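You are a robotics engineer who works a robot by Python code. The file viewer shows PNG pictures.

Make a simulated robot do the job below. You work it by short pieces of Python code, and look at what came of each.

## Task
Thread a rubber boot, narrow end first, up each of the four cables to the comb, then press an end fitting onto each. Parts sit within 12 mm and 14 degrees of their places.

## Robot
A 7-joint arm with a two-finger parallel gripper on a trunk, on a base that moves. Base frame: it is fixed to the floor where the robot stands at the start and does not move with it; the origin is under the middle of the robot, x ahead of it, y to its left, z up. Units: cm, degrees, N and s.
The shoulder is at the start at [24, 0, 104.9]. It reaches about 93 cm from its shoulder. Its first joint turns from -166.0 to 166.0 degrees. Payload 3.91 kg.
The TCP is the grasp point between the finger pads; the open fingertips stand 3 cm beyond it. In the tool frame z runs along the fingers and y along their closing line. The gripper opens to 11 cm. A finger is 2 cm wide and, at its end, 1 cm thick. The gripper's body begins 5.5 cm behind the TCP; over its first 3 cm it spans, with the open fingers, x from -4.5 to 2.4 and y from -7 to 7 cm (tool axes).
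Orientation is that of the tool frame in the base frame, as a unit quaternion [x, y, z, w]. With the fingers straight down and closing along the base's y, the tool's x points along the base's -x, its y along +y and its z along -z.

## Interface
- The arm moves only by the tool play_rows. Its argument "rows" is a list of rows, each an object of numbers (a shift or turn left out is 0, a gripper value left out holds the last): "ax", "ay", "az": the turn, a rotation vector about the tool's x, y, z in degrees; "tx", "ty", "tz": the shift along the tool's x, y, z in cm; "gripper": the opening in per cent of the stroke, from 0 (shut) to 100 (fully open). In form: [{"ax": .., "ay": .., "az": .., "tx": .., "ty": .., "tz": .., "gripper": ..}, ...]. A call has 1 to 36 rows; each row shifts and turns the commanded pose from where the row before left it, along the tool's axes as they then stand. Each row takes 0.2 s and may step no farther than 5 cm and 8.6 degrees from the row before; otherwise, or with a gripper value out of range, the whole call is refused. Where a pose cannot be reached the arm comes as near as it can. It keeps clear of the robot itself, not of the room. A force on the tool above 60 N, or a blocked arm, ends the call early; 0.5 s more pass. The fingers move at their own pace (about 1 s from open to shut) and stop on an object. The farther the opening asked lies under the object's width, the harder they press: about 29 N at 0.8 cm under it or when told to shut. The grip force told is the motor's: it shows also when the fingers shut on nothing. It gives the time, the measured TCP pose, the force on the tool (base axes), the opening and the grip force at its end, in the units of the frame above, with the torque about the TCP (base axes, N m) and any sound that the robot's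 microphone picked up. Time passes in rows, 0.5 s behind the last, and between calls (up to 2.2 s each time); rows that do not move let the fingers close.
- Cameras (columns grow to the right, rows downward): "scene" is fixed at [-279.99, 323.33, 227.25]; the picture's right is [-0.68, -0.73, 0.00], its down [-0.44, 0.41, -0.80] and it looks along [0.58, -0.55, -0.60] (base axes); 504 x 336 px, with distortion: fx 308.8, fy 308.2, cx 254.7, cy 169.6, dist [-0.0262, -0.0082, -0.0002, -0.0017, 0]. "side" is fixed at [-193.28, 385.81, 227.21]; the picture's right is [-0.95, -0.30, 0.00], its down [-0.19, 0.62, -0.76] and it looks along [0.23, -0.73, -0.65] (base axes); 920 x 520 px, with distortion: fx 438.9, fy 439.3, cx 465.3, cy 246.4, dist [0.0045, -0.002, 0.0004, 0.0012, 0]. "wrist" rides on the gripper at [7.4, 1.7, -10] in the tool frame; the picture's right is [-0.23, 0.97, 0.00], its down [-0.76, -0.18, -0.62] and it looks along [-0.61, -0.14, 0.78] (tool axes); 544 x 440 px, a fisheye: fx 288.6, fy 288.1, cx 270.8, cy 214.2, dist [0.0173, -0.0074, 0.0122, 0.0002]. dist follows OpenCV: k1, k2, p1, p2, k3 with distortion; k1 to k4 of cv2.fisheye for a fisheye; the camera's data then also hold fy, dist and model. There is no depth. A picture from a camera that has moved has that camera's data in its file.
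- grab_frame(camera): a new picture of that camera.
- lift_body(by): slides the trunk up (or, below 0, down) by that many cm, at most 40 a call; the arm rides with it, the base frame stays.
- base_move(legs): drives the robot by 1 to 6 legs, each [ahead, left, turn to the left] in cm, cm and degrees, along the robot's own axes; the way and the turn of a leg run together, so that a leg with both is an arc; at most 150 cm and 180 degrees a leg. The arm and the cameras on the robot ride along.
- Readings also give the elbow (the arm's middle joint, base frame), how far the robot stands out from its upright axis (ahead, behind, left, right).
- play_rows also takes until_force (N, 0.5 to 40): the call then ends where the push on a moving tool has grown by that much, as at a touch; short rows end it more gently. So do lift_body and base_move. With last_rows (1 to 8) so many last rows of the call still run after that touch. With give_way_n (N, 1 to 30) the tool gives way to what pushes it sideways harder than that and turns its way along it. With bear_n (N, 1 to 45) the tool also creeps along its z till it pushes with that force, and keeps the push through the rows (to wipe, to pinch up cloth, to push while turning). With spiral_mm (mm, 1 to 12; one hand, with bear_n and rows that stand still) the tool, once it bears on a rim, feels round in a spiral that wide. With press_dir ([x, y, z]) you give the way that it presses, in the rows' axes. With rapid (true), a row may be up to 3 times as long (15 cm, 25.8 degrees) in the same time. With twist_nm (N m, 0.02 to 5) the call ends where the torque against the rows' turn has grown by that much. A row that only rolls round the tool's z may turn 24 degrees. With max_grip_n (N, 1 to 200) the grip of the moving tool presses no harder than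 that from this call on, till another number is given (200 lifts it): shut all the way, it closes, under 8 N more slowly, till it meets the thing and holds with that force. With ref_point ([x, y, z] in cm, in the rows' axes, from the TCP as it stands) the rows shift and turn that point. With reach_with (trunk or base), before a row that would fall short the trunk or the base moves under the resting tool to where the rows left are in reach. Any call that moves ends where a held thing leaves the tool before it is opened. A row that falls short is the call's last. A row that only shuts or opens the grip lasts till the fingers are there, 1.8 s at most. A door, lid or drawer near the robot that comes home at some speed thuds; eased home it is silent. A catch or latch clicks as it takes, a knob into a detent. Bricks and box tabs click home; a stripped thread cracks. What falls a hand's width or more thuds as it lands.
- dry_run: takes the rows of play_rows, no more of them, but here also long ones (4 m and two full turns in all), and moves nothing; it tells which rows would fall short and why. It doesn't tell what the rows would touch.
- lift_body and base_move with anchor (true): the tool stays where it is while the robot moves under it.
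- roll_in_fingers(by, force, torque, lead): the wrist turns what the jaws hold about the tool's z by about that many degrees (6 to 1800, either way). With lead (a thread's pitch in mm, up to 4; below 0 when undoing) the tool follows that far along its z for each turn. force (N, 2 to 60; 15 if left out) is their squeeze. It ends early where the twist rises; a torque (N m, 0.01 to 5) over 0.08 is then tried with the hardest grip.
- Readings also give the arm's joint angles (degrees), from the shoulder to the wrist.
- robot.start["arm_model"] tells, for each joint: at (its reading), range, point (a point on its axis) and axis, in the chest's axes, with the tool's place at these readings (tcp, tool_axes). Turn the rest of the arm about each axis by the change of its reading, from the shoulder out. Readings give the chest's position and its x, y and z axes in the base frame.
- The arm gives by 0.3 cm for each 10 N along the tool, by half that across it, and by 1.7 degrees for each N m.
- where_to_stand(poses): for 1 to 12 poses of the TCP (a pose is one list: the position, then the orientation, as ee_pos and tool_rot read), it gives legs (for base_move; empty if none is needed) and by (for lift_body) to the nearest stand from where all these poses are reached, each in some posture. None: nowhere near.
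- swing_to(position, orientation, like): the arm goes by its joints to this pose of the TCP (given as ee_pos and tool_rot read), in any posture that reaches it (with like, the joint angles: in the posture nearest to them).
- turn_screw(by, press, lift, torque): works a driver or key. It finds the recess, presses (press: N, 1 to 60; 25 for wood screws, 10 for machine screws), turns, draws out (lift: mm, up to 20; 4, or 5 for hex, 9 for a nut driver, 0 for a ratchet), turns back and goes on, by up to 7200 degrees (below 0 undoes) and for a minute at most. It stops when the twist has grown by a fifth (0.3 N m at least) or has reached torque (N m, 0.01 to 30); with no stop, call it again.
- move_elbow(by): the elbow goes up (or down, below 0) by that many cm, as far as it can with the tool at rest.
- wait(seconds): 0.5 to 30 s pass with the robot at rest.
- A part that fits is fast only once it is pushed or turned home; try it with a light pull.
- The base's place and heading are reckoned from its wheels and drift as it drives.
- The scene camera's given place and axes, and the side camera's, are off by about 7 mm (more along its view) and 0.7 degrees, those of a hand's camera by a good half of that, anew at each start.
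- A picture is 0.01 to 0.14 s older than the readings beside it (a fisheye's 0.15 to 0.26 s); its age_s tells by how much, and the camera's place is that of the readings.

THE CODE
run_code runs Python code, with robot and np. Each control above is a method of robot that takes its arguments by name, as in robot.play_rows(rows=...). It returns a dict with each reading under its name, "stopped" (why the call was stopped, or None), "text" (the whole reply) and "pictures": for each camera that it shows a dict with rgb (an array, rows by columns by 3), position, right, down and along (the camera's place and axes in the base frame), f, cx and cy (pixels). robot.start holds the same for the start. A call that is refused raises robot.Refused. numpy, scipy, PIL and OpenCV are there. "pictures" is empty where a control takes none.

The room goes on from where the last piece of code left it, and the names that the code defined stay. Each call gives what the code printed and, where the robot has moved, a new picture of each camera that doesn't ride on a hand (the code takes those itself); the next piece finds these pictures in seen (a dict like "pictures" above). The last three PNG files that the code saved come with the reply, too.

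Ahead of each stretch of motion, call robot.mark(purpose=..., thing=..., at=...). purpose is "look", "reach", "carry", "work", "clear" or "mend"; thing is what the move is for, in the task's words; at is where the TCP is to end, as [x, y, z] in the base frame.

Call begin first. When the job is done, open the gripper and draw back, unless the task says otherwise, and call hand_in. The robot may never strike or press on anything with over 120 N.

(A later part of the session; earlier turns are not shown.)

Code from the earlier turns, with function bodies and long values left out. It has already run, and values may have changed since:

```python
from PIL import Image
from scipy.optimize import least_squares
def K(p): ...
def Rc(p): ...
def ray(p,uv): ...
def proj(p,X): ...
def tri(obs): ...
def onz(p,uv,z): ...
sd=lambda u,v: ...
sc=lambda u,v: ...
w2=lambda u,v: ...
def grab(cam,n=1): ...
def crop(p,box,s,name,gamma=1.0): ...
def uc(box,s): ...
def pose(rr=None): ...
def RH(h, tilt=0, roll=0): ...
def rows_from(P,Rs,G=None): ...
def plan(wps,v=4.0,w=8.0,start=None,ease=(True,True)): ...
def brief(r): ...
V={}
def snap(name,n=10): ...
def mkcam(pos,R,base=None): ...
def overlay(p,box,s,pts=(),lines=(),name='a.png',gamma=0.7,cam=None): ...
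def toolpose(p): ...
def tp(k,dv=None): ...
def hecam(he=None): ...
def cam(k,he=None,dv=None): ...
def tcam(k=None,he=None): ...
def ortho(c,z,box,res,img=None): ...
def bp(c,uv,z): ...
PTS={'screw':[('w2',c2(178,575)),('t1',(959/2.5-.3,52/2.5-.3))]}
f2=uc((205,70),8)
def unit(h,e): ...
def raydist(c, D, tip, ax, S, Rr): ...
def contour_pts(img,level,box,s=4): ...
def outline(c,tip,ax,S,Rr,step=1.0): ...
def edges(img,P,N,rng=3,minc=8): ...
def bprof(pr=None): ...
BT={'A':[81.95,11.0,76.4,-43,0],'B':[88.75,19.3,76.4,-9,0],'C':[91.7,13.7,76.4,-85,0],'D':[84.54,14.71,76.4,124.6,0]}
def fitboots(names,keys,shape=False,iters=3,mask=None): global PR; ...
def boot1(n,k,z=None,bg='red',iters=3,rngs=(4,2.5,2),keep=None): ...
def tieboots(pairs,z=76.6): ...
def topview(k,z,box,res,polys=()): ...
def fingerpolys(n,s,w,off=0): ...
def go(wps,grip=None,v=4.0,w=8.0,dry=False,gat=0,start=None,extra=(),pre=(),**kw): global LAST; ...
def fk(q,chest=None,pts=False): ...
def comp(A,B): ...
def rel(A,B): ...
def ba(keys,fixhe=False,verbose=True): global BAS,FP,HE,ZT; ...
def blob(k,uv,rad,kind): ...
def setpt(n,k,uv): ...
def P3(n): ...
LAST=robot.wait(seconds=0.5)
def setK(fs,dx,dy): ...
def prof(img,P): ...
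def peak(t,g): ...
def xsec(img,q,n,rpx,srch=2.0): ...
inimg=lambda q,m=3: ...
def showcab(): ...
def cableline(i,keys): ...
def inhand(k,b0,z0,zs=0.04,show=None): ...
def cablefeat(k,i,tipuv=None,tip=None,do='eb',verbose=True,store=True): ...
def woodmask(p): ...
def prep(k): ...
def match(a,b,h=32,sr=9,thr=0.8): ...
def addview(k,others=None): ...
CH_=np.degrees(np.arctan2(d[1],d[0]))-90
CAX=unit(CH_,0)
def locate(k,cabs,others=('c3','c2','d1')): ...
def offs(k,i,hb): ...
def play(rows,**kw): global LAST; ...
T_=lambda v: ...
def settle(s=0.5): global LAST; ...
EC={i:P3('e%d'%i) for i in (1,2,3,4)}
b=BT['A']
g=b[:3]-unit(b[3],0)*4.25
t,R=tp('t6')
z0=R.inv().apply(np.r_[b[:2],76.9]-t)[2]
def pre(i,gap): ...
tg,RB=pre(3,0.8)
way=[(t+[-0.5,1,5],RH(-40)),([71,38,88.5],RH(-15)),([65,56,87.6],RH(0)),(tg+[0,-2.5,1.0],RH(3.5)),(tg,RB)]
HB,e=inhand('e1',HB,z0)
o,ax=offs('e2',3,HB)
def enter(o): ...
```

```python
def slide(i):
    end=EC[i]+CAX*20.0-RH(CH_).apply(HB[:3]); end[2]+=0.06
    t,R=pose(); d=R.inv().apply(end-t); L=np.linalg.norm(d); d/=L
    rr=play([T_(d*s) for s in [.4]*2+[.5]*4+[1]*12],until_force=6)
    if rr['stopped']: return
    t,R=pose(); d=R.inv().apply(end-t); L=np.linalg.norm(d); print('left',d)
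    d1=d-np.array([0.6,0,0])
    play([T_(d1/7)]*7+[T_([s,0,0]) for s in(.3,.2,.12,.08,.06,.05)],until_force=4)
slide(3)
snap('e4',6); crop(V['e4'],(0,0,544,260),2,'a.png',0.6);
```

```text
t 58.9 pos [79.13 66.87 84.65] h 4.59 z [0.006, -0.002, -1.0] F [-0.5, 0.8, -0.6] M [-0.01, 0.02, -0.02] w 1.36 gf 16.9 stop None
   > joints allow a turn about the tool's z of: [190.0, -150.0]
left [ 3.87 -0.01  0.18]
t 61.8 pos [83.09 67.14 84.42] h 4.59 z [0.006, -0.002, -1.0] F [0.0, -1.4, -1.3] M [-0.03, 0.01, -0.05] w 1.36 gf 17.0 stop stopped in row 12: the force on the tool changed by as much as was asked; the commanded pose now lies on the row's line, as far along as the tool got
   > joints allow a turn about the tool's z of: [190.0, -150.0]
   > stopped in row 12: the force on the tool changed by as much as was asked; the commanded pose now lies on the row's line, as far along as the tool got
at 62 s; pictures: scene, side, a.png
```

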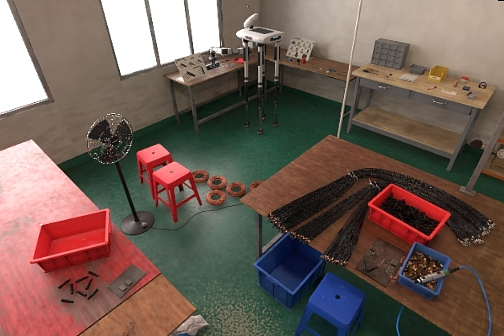

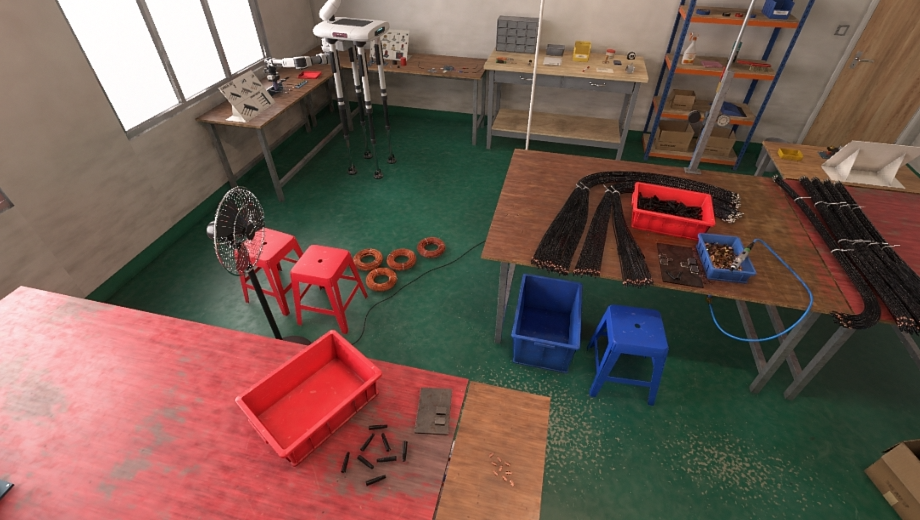

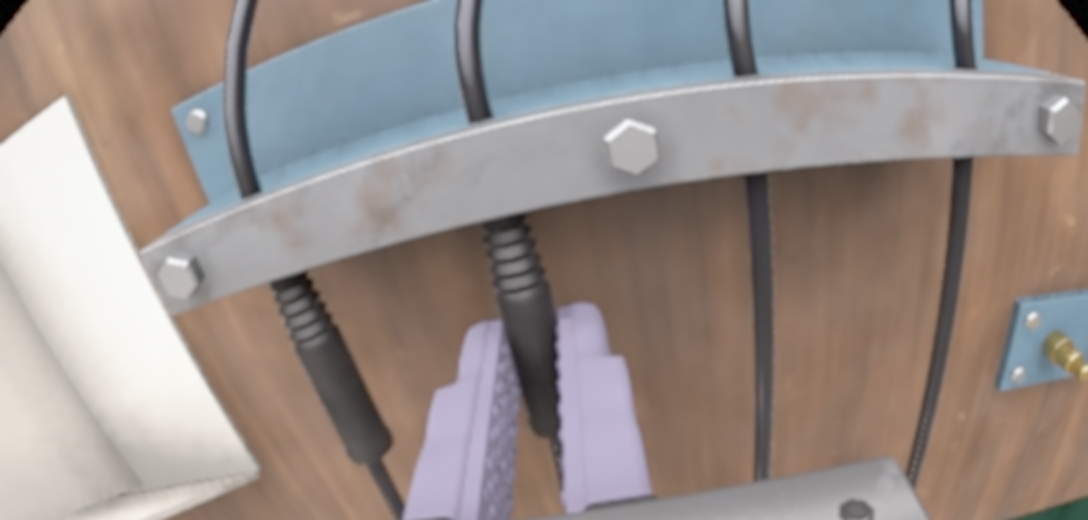

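```python
bx=(80,96,10,26)
pl=sum([fingerpolys(n,4.0,1.9) for n in 'BC'],[])
for n in 'BC':
    b=BT[n];u=unit(b[3],0);l=unit(b[3]+90,0);S,Rr=bprof()
    pl.append([b[:3]-u*s+l*r for s,r in zip(S,Rr)]+[b[:3]-u*s-l*r for s,r in zip(S[::-1],Rr[::-1])])
Image.fromarray(np.vstack([np.hstack([topview(k,z,bx,0.04,pl) for k in('t1','t3','t5','c1')]) for z in (76.25,78.35)])).save('a.png')
crop(V['t6'],(0,0,300,300),3.5,'b.png',0.8);
```

```text
at 62 s; pictures: a.png, b.png
```

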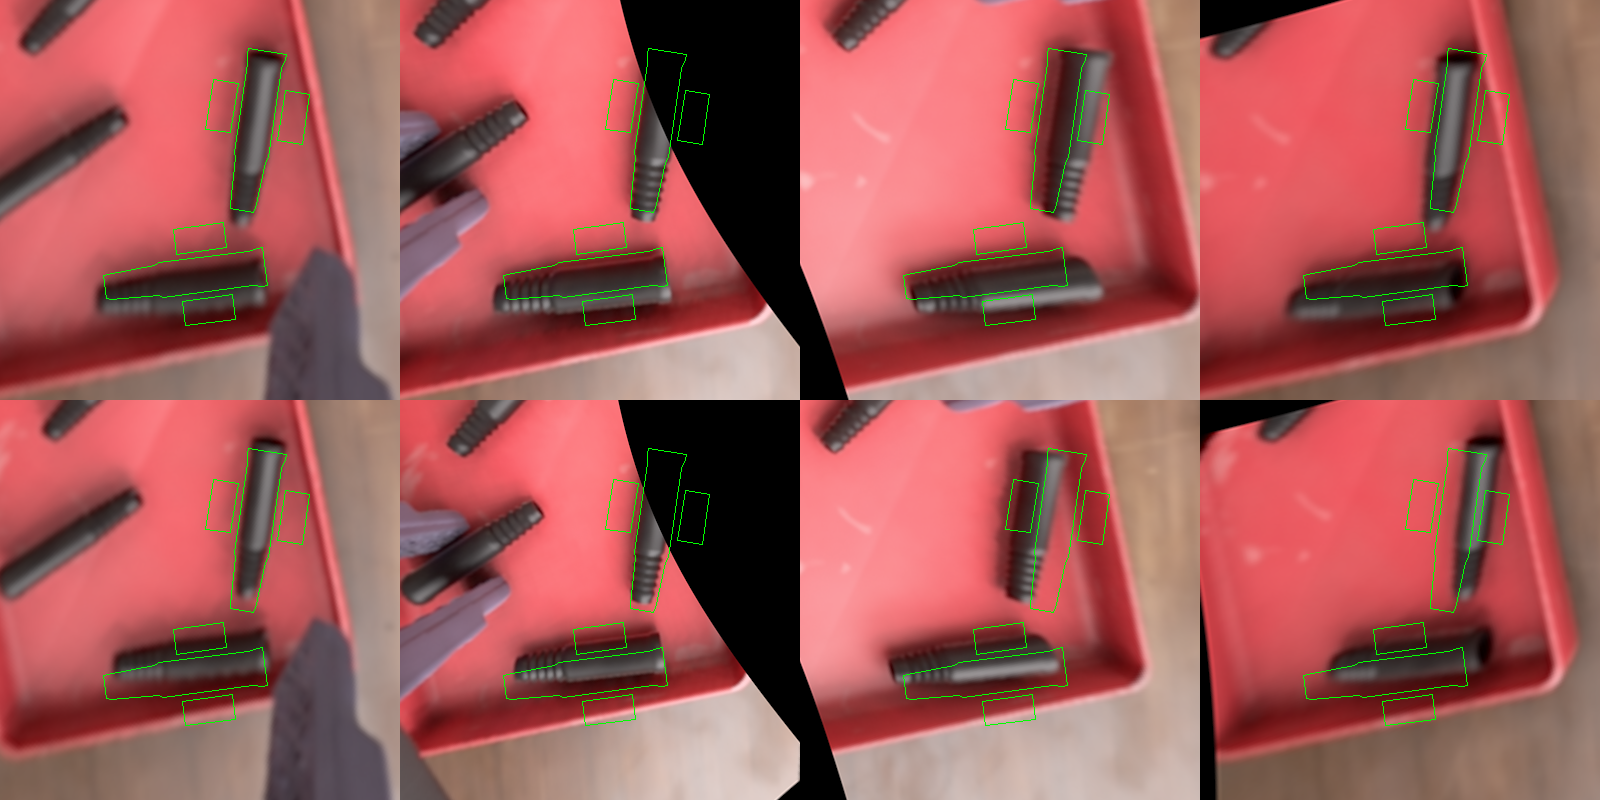

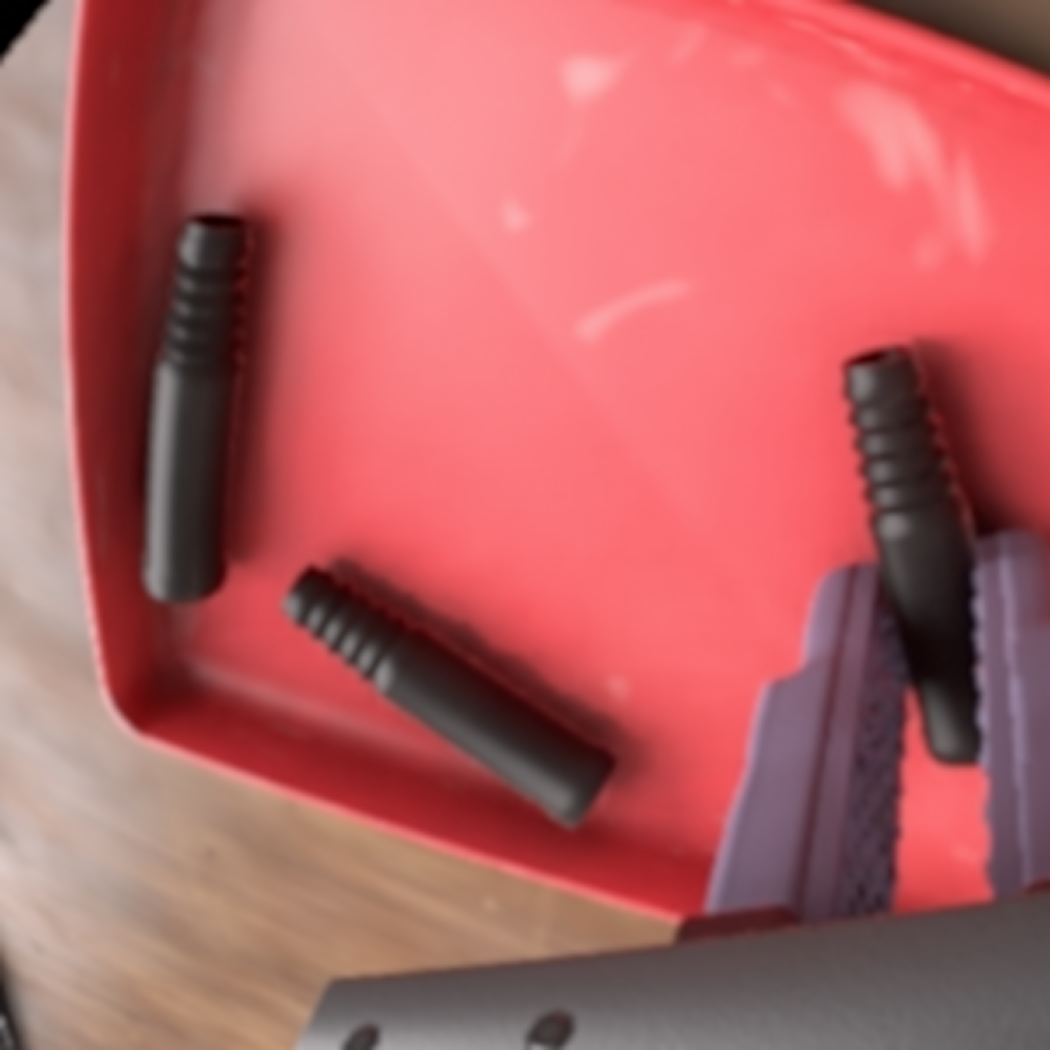

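```python
def onx(c,uv,x):
    d=ray(c,uv); return c['position']+d*(x-c['position'][0])/d[0]
for q in [(722,652),(830,632),(880,680),(930,835),(1000,845)]: print(onx(tcam(),f2(*q),1.0),onx(tcam(),f2(*q),0.8))
t,R=pose()
robot.mark(purpose='clear',thing='rubber boot',at=[82.8,66.8,87.5])
play([{'gripper':22},{'gripper':22}])
b=BT['B']; g=b[:3]-unit(b[3],0)*3.0
robot.mark(purpose='reach',thing='rubber boot',at=[g[0],g[1],79.4])
go([(t+[-0.1,-0.1,2.6],RH(4.5)),([82.5,58,89],RH(2)),([84.5,28,87],RH(-7)),([g[0],g[1],82.6],RH(b[3]))],grip=1.95,gat=0.5,extra=[{}]*5)
snap('t7',10); addview('t7',['w2','t1','t2','t5','c1']); ba(['t7'],fixhe=True); print(tp('t7')[0])
print(boot1('B','t7',76.92)[0],boot1('C','t7',76.92)[0])
crop(V['t7'],(0,0,544,300),2.5,'a.png',0.7)
pl=fingerpolys('B',3.0,1.95)+fingerpolys('C',-0.2,1.3)
Image.fromarray(np.hstack([topview('t7',z,bx,0.025,pl) for z in (76.25,78.35)])).save('b.png')
```

```text
[1.   1.62 2.97] [0.8  1.6  3.37]
[1.   2.34 2.97] [0.8  2.35 3.37]
[1.   2.58 2.17] [0.8  2.59 2.55]
[1.   2.63 0.24] [0.8  2.64 0.56]
[1.   2.99 0.01] [0.8  3.02 0.33]
t 62.7 pos [83.06 67.13 84.56] h 4.59 z [0.006, -0.002, -1.0] F [-0.4, 0.9, -0.1] M [-0.01, 0.03, 0.02] w 2.49 gf 0.0 stop None
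   > mean force: [-0.87, -0.5, -0.08]
   > joints allow a turn about the tool's z of: [190.0, -150.0]
t 66.8 pos [85.43 20.21 82.29] h -8.72 z [0.002, -0.0, -1.0] F [-0.2, 0.4, 0.0] M [0.0, -0.02, 0.01] w 1.97 gf 0.0 stop None
   > mean force: [0.06, -0.09, 0.08]
   > joints allow a turn about the tool's z of: [230.0, -110.0]
t7 {'w2': 37, 't1': 63, 't2': 31, 't5': 46, 'c1': 27}
rms [0.42, 0.22, 0.0, 0.0]
t7 [-0.04 -0.12  0.    0.02 -0.03  0.  ]
last sd [0.01 0.01 0.01 0.04 0.06 0.03]
[85.31 20.11 82.31]
[88.51 19.76 77.13 -8.54  0.  ] [ 91.6   14.3   77.05 -81.86   0.  ]
at 67 s; pictures: scene, side, a.png, b.png
```

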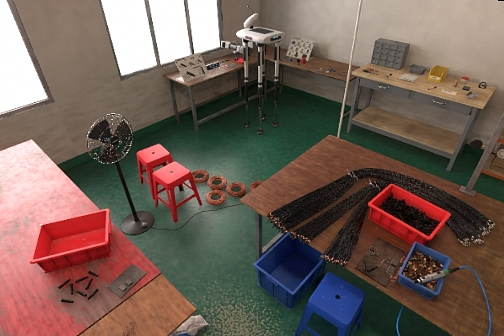

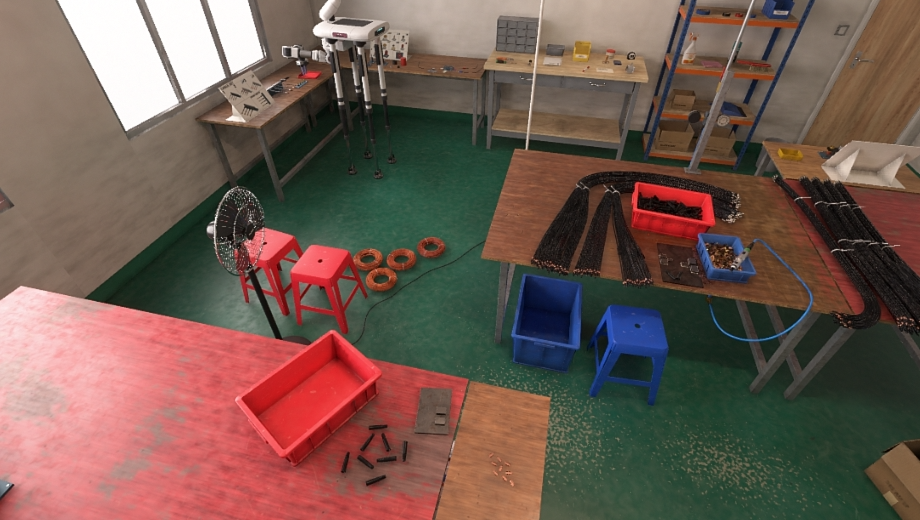

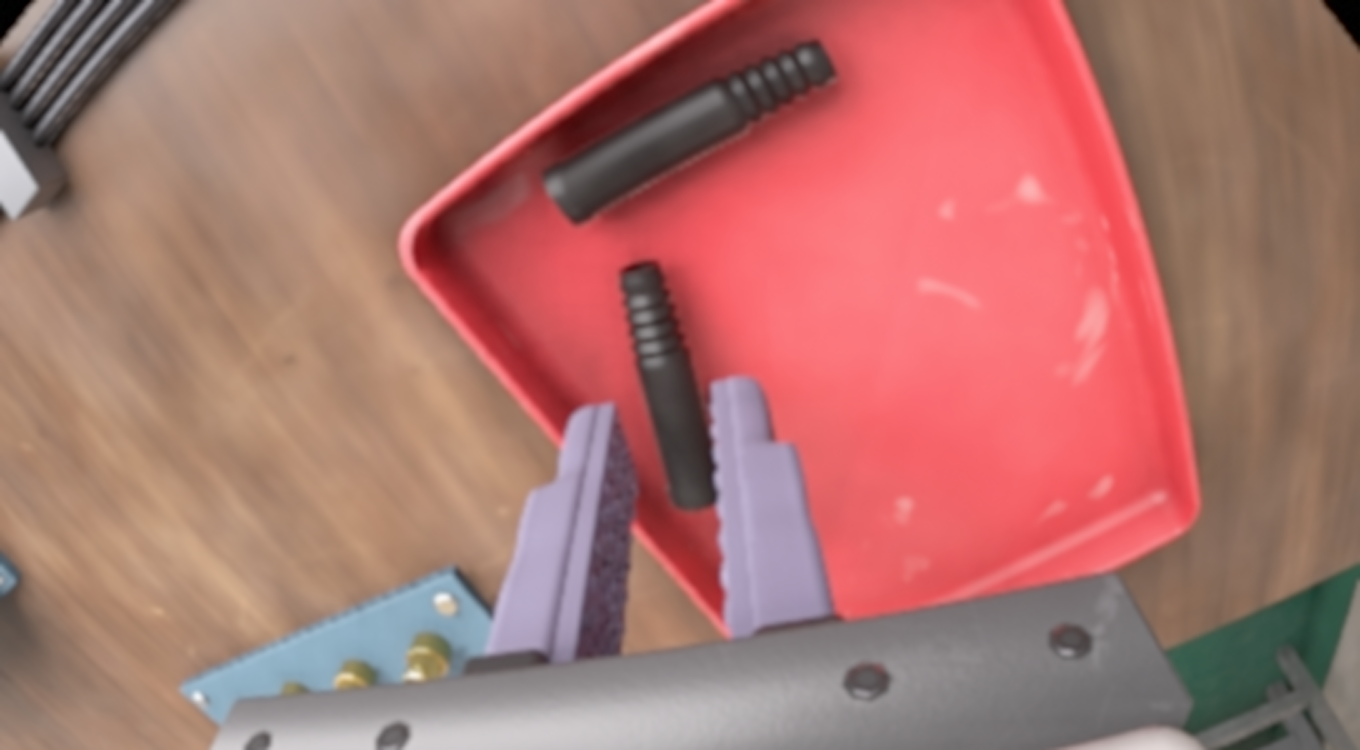

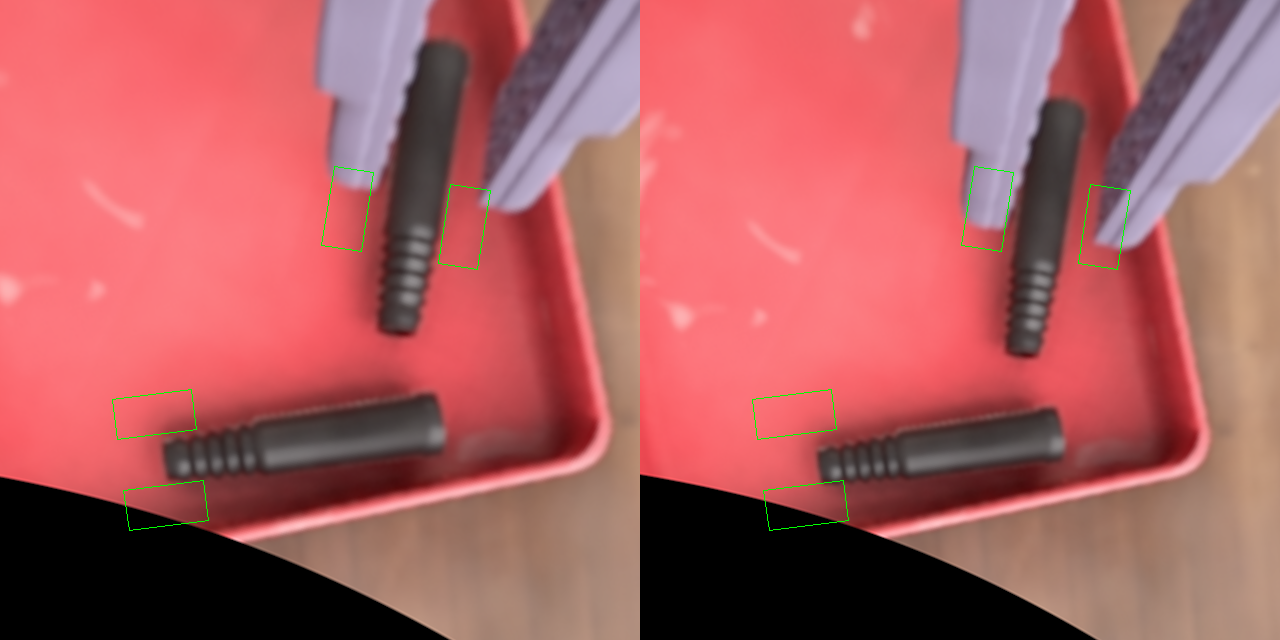

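```python
b=np.array([88.5,19.72,76.92,-8.8,0]); g=b[:3]-unit(b[3],0)*2.9-unit(b[3]+90,0)*0.06; g[2]=79.42
go([(np.r_[g[:2],81.7],RH(b[3])),(g,RH(b[3]))],v=0.6,start=tp('t7'),until_force=4)
if not LAST['stopped'] or LAST['ee_pos'][2]<79.65:
    play([{'gripper':0},{'gripper':0},{}])
snap('t8',10); addview('t8',['t1','t2','t7','t5']); ba(['t8'],fixhe=True); t,R=tp('t8'); print(t)
Image.fromarray(np.hstack([crop(V[k],(205,85,335,255),4.5,None,0.7) for k in('t6','t8')])).save('a.png')
```

```text
t 68.7 pos [85.74 20.17 79.41] h -9.06 z [-0.002, 0.006, -1.0] F [0.4, 0.6, -0.1] M [0.0, 0.0, -0.02] w 1.97 gf 0.1 stop None
   > joints allow a turn about the tool's z of: [230.0, -110.0]
t 70.0 pos [85.75 20.16 79.4 ] h -9.06 z [-0.002, 0.006, -1.0] F [0.1, 0.7, -0.3] M [0.0, 0.01, 0.02] w 1.32 gf 19.2 stop None
   > mean force: [0.11, -0.03, 0.12]
   > joints allow a turn about the tool's z of: [230.0, -110.0]
t8 {'t1': 51, 't2': 21, 't7': 109, 't5': 41}
rms [0.53, 0.28, 0.0, 0.0]
t8 [-0.05 -0.06 -0.14  0.04  0.05 -0.05]
last sd [0.01 0.01 0.   0.02 0.04 0.02]
[85.67 20.12 79.35]
at 70 s; pictures: scene, side, a.png
```

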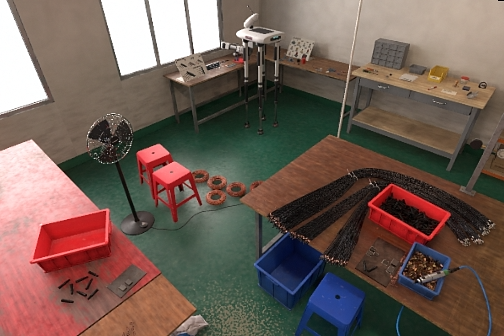

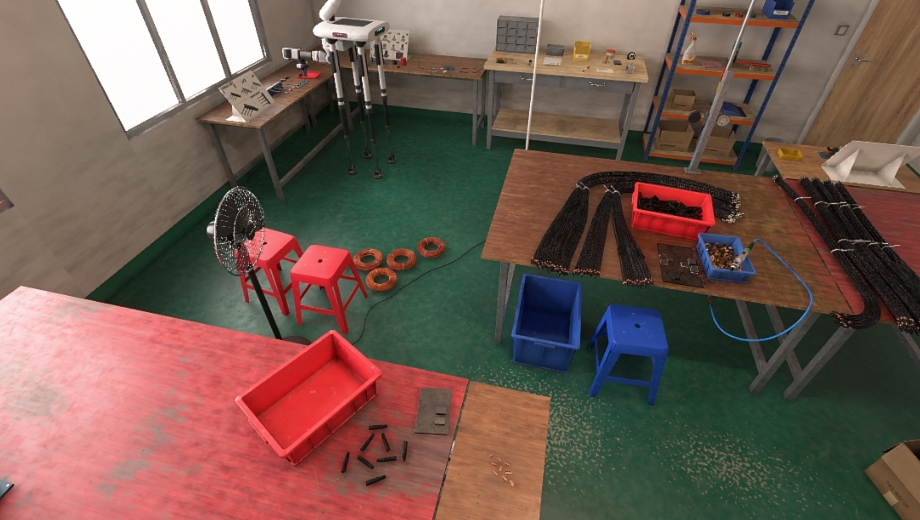

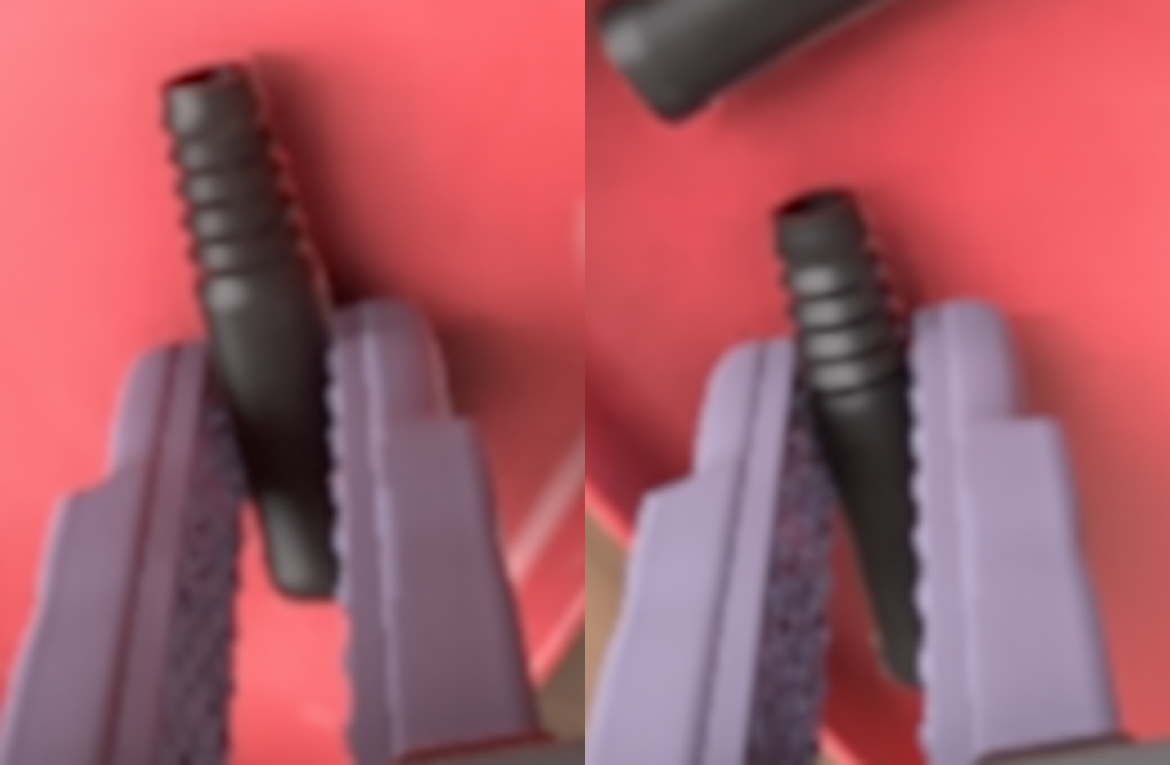

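```python
def inhand(k,b0,z0,zs=0.04,vmax=148):
    c=tcam(k); b=np.array(b0,float); im=V[k]['rgb'][...,0].astype(float)
    for rng in (5,2.5,2):
        P,N=outline(c,b[:3],unit(*b[3:]),*bprof())
        Q,ok=edges(im,P,N,rng=rng,minc=10); ok&=P[:,1]<vmax
        D=ray(c,Q[ok]); f=lambda x:np.r_[raydist(c,D,x[:3],unit(x[3],0),*bprof())+0.25,(x[2]-z0)/zs*3,x[3]/1.0]
        x0=b[:4].copy(); s=least_squares(lambda d:f(x0+d-1),np.ones(4),loss='soft_l1',f_scale=0.6,diff_step=3e-3,max_nfev=12); b[:4]=x0+s.x-1
    return b,round(float(np.sqrt((s.fun**2).mean())),2)
z0=R.inv().apply(np.r_[b[:2],76.9]-t)[2]; HB,e=inhand('t8',[2.9,0,z0,0,0],z0,vmax=156); print(HB,e)
tg,RB=pre(2,0.8)
way=[(t+[-0.3,0,4.5],RH(-9)),([73,40,88],RH(-2)),([65.3,53,87],RH(3)),(tg+[0,-1.6,0.7],RH(4)),(tg,RB)]
robot.mark(purpose='carry',thing='rubber boot',at=tg.tolist())
go(way,dry=True)
go(way,start=tp('t8'),extra=[{}]*5)
snap('f1',12); locate('f1',[2,1],others=('c3','c2','e1')); HB,e=inhand('f1',HB,z0,vmax=156); print(HB,e,inhand('f1',HB,z0,zs=3,vmax=156),inhand('e1',[4.28,0,2.5,0,0],z0,zs=3,vmax=130)); o,ax=offs('f1',2,HB)
crop(V['f1'],(0,0,544,250),2.5,'a.png',0.6);
```

```text
[ 2.82 -0.06  2.44  0.16  0.  ] 0.35
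15 every row is in reach
t 74.1 pos [64.05 59.63 84.42] h 4.70 z [0.002, -0.002, -1.0] F [-0.7, 0.7, -0.6] M [-0.01, -0.01, 0.02] w 1.32 gf 19.4 stop None
   > mean force: [-0.12, 0.12, -0.33]
   > joints allow a turn about the tool's z of: [200.0, -140.0]
f1 {'c3': 71, 'c2': 27, 'e1': 68}
f1 2 dia 0.602 [0.03 0.08] {'e': 0.0, 'b': 2.8}
f1 1 dia 0.603 [ 0.01 -0.09] {'e': -0.01, 'b': 2.79}
rms [0.44, 0.23, 0.19, 0.0]
f1 [-0.06 -0.02 -0.11  0.05  0.08  0.03]
last sd [0.01 0.01 0.01 0.02 0.07 0.03]
[ 2.83 -0.04  2.44 -0.3   0.  ] 0.54 (array([ 3.04,  0.05,  1.84, -0.16,  0.  ]), 0.36) (array([4.44, 0.14, 1.87, 0.3 , 0.  ]), 0.4)
direct [ 1.02  0.11 -0.05]
tip rel. mouth [ 1.02  0.11 -0.05] axis in tool [1.0, 0.003, 0.001]
at 74 s; pictures: scene, side, a.png
```

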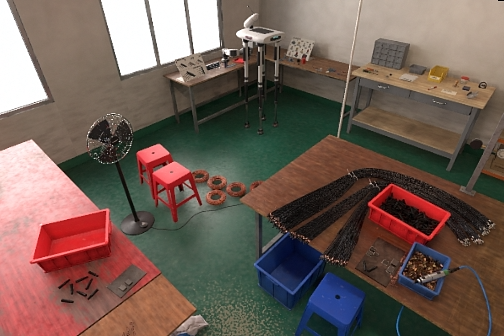

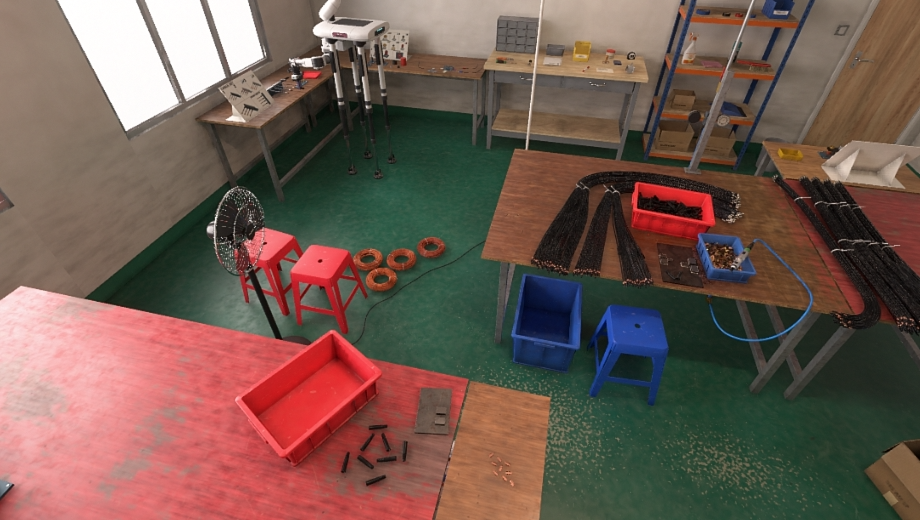

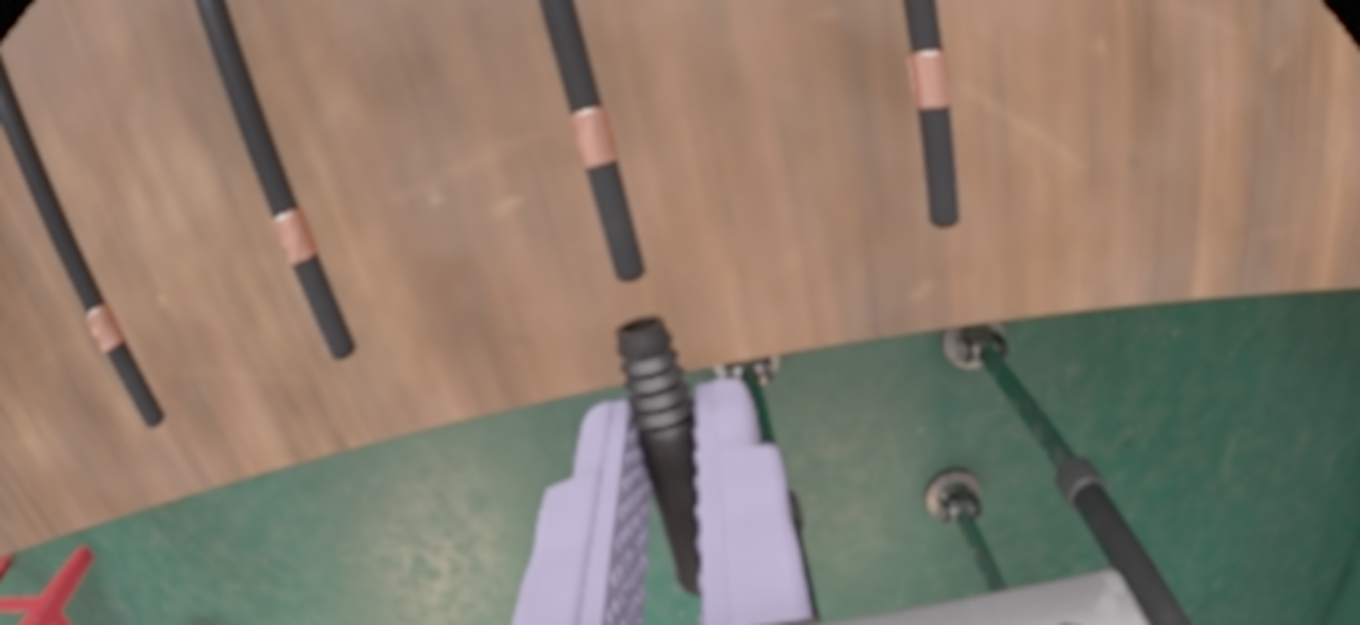

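```python
robot.mark(purpose='work',thing='rubber boot onto the cable',at=(tg+CAX*20.8).tolist())
play([T_([.3,.10,-.06]),T_([.33,0,0])]+[{}]*5)
snap('f2',12); locate('f2',[2,1],others=('c3','c2','e1')); o,ax=offs('f2',2,HB)
if np.hypot(o[1],o[2])<0.13:
    dep=enter(o); print(dep)
snap('f3',6); crop(V['f3'],(150,20,420,240),3,'a.png',0.6);
```

```text
t 75.6 pos [64.64 59.46 84.44] h 4.70 z [0.002, -0.002, -1.0] F [0.6, 0.7, -0.2] M [-0.01, -0.01, 0.01] w 1.31 gf 19.1 stop None
   > mean force: [0.16, 0.15, -0.19]
   > joints allow a turn about the tool's z of: [200.0, -140.0]
f2 {'c3': 65, 'c2': 29, 'e1': 68}
f2 2 dia 0.598 [0.02 0.04] {'e': 0.01, 'b': 2.79}
f2 1 dia 0.598 [ 0.02 -0.06] {'e': -0.0, 'b': 2.79}
rms [0.37, 0.22, 0.21, 0.0]
f2 [-0.01  0.11 -0.02  0.03  0.    0.03]
last sd [0.01 0.01 0.01 0.02 0.07 0.03]
direct [0.35 0.01 0.06]
tip rel. mouth [0.33 0.01 0.06] axis in tool [1.0, 0.003, 0.001]
t 77.2 pos [66.49 59.59 84.3 ] h 4.70 z [0.0, -0.002, -1.0] F [-0.3, 0.5, -0.2] M [0.0, -0.03, -0.02] w 1.31 gf 19.5 stop None
   > joints allow a turn about the tool's z of: [200.0, -140.0]
1.25
at 77 s; pictures: scene, side, a.png
```

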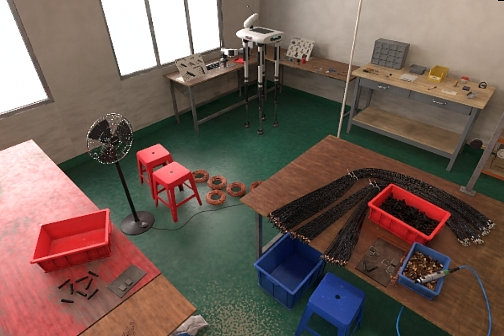

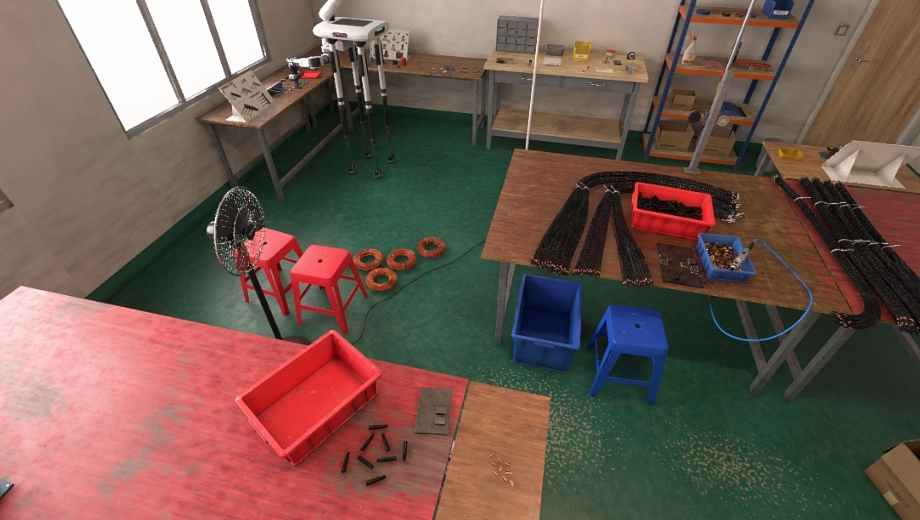

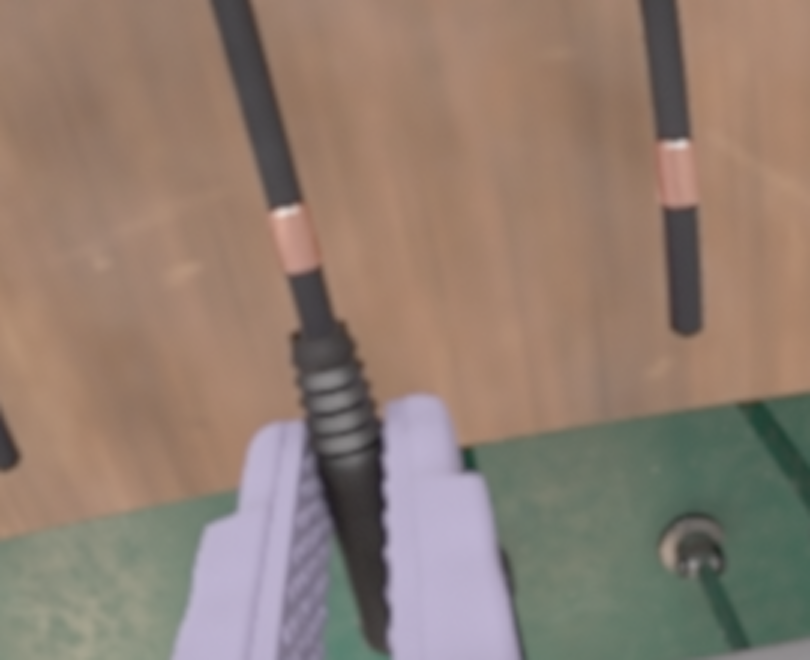

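```python
slide(2)
snap('f4',6); crop(V['f4'],(0,0,544,260),2,'a.png',0.6)
fitboots(['C'],['t1','t2','t3','t5','t7','t8'],iters=2)
# rim line of the far wall: bright ridge, in several views
def rimpts(k,z):
    c=cam(k); out=[]
    for y in np.arange(12.5,21.6,1.0):
        x0=93.35-(y-15)*0.2; xs=np.arange(x0-0.8,x0+0.8,0.02); uv=proj(c,np.c_[xs,np.full(len(xs),y),np.full(len(xs),z)])
        if not(inimg(uv[0],1) and inimg(uv[-1],1)): continue
        v=prof(V[k]['rgb'][...,0].astype(float),uv); out.append((y,xs[np.gradient(v).argmax()]))
    return np.array(out)
for z in(78.2,78.4,78.6):
    print(z,[(k,np.round(np.polyval(np.polyfit(*rimpts(k,z).T,1),[14,18]),2).tolist()) for k in('t1','t3','t5','t6','t7','t8')])
bx2=(88,95,11,24)
Image.fromarray(np.hstack([topview('t8',z,bx2,0.02) for z in (76.9,78.35)])).save('b.png')
```

```text
t 83.7 pos [80.99 61.   84.35] h 4.70 z [0.002, -0.002, -1.0] F [0.6, 0.1, 0.7] M [0.03, 0.0, -0.01] w 1.31 gf 19.5 stop None
   > joints allow a turn about the tool's z of: [200.0, -140.0]
left [ 3.92  0.11 -0.07]
t 86.8 pos [85.   61.02 84.42] h 4.70 z [0.0, -0.002, -1.0] F [-1.0, -0.1, 0.4] M [0.03, 0.03, -0.01] w 1.31 gf 19.8 stop stopped in row 13: the force on the tool changed by as much as was asked; the commanded pose now lies on the row's line, as far along as the tool got
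   > joints allow a turn about the tool's z of: [200.0, -150.0]
   > stopped in row 13: the force on the tool changed by as much as was asked; the commanded pose now lies on the row's line, as far along as the tool got
rms 0.5885913106263364 [6.45 0.5  0.61 0.69 0.77]
C [ 91.57  14.24  76.83 -82.07  -1.81]
78.2 [('t1', [93.4, 92.49]), ('t3', [93.5, 92.68]), ('t5', [93.53, 92.67]), ('t6', [93.55, 92.68]), ('t7', [93.61, 92.75]), ('t8', [93.61, 92.75])]
78.4 [('t1', [93.27, 92.35]), ('t3', [93.36, 92.54]), ('t5', [93.37, 92.51]), ('t6', [93.35, 92.48]), ('t7', [93.61, 92.75]), ('t8', [93.6, 92.75])]
78.6 [('t1', [93.13, 92.24]), ('t3', [93.21, 92.4]), ('t5', [93.21, 92.35]), ('t6', [93.15, 92.29]), ('t7', [93.62, 92.75]), ('t8', [93.6, 92.75])]
at 87 s; pictures: scene, side, a.png, b.png
```

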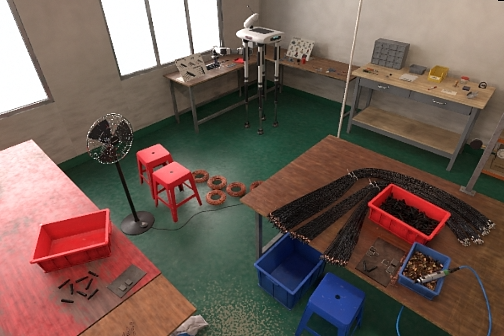

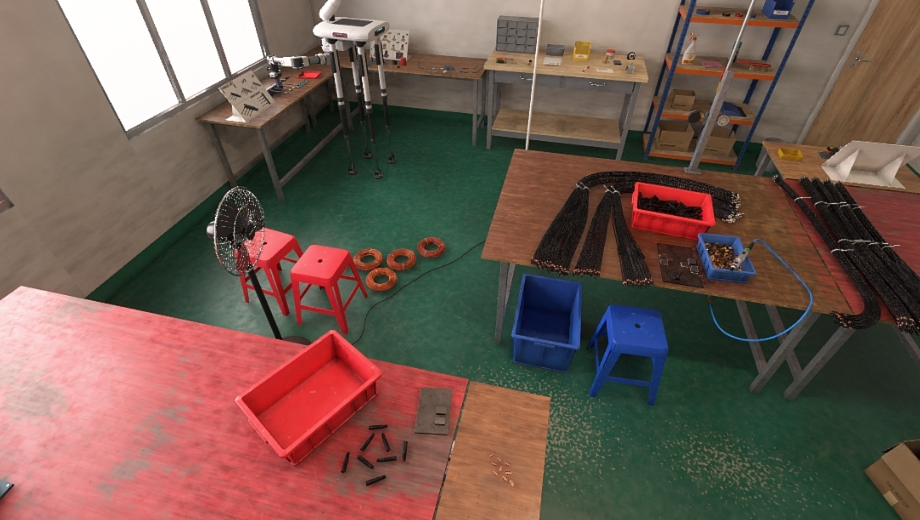

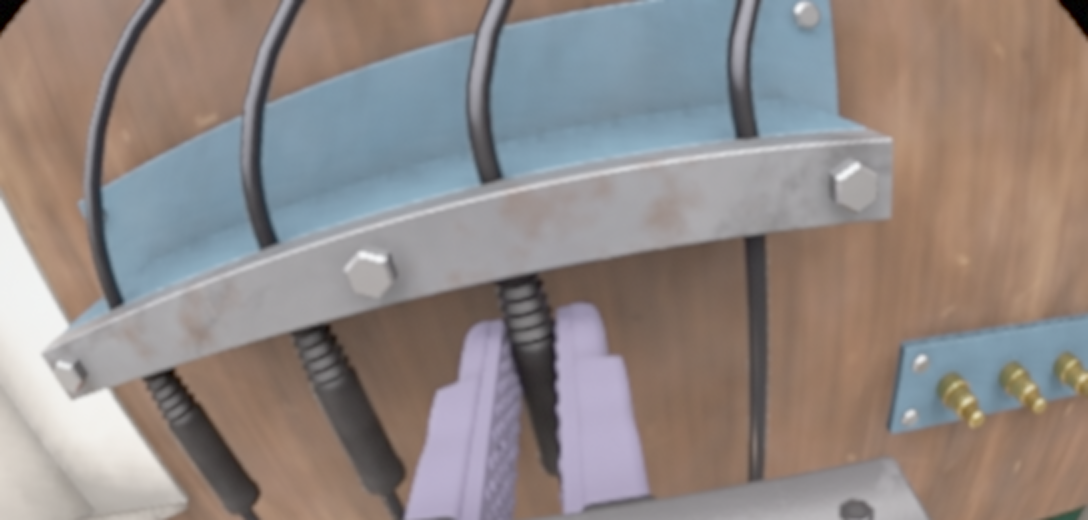

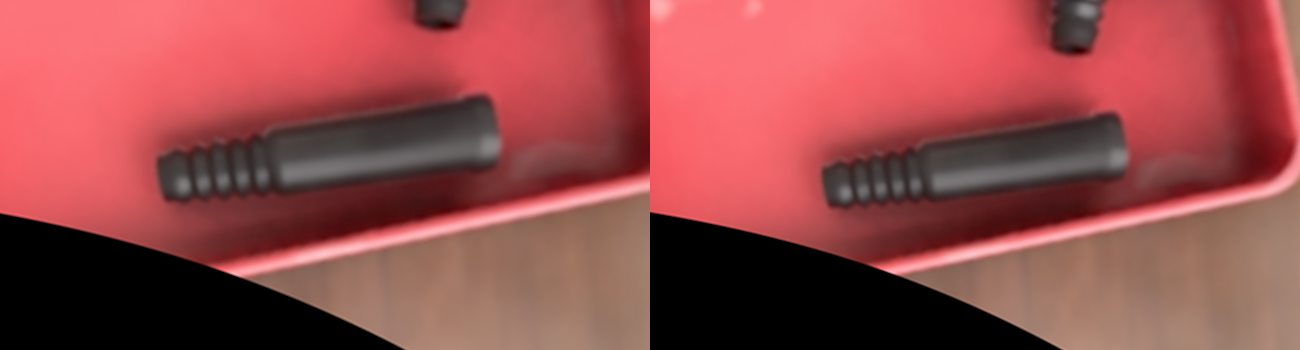

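```python
t,R=pose()
robot.mark(purpose='clear',thing='rubber boot',at=[84.8,60.8,87.5])
play([{'gripper':22},{'gripper':22}])
w=LAST['width']
b=np.array([91.57,14.22,76.9,-82.3,0]); BT['C']=b
g=b[:3]-unit(b[3],0)*(-0.15)-unit(b[3]+90,0)*(1.21-0.63)
robot.mark(purpose='reach',thing='rubber boot',at=[g[0],g[1],79.6])
go([(t+[-0.2,-0.1,2.6],RH(4.5)),([85,54,89],RH(-6)),([89.5,21,86.5],RH(-66)),([g[0],g[1],82.0],RH(-80.5))],extra=[{}]*5)
snap('t9',10); addview('t9',['w2','t1','t2','t5','t7','c1']); ba(['t9'],fixhe=True); print(tp('t9')[0],g)
print(boot1('C','t9',76.92)[0])
crop(V['t9'],(0,0,544,300),2.5,'a.png',0.7);
```

```text
t 87.5 pos [85.01 61.02 84.42] h 4.70 z [0.002, -0.002, -1.0] F [-0.6, -0.7, 0.2] M [0.01, -0.02, 0.02] w 2.38 gf 0.0 stop None
   > mean force: [-0.27, 0.03, 0.09]
   > joints allow a turn about the tool's z of: [200.0, -150.0]
t 91.6 pos [91.13 14.11 82.27] h -80.76 z [-0.004, 0.001, -1.0] F [0.5, 0.3, 0.9] M [-0.03, -0.02, 0.02] w 2.38 gf 0.0 stop None
   > mean force: [0.06, 0.06, -0.3]
   > joints allow a turn about the tool's z of: [160.0, -180.0]
t9 {'w2': 14, 't1': 11, 't2': 13, 't5': 12, 't7': 0, 'c1': 0}
rms [0.29, 0.26, 0.0, 0.0]
t9 [ 0.01 -0.04 -0.08  0.02 -0.   -0.01]
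last sd [0.04 0.03 0.04 0.13 0.1  0.08]
[91.02 14.09 82.19] [91.02 13.99 76.9 ]
[ 91.61  14.14  77.2  -82.38   0.  ]
at 92 s; pictures: scene, side, a.png
```

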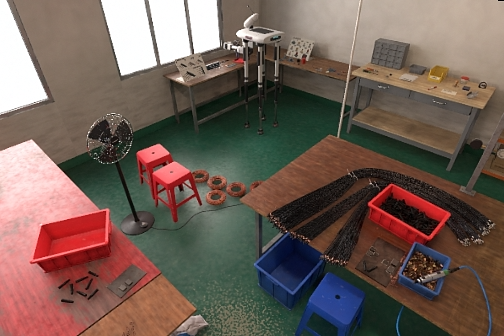

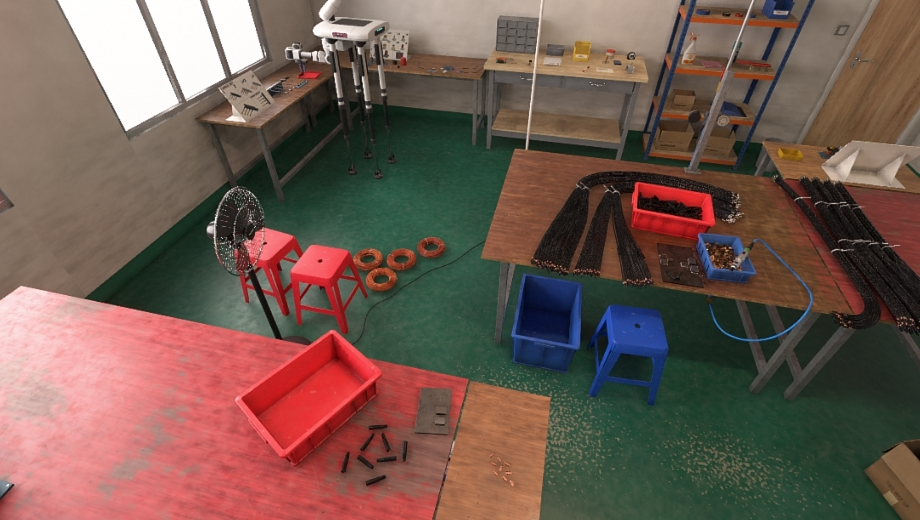

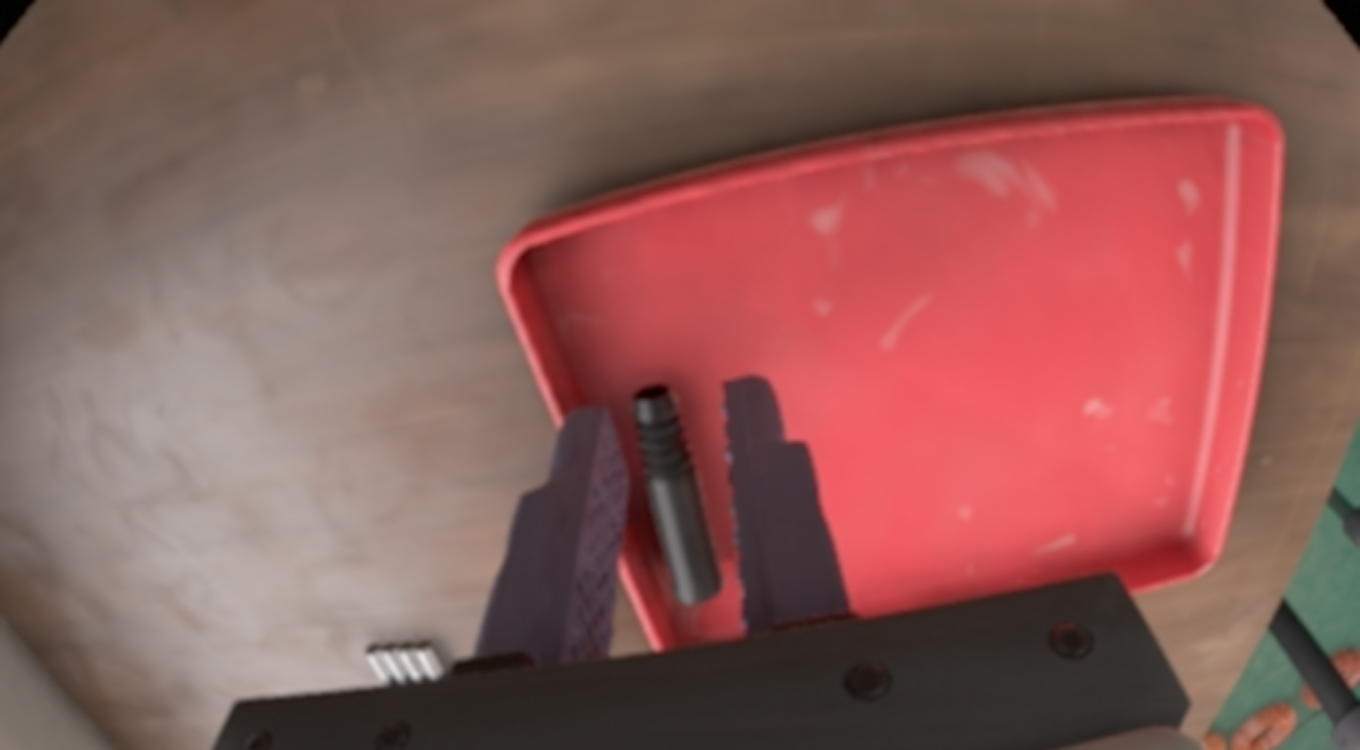

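```python
t,R=tp('t9')
go([([91.03,14.02,79.6],R)],v=0.4,start=tp('t9'),until_force=3)
snap('t10',8); addview('t10',['t1','t2','t5','t9']); ba(['t10'],fixhe=True); print(tp('t10')[0])
crop(V['t10'],(130,70,400,270),4,'a.png',0.7);
```

```text
t 93.8 pos [90.99 14.11 80.32] h -80.76 z [-0.004, 0.001, -1.0] F [-0.3, -0.6, 0.4] M [-0.02, 0.01, -0.01] w 2.38 gf 0.0 stop stopped in row 8: the force on the tool changed by as much as was asked; the commanded pose now lies on the row's line, as far along as the tool got
   > joints allow a turn about the tool's z of: [160.0, -180.0]
   > stopped in row 8: the force on the tool changed by as much as was asked; the commanded pose now lies on the row's line, as far along as the tool got
t10 {'t1': 1, 't2': 2, 't5': 2, 't9': 60}
rms [0.45, 0.23, 0.0, 0.0]
t10 [ 0.04 -0.1  -0.08  0.01 -0.08 -0.01]
last sd [0.02 0.01 0.01 0.1  0.04 0.04]
[91.06 14.03 80.23]
at 94 s; pictures: scene, side, a.png
```

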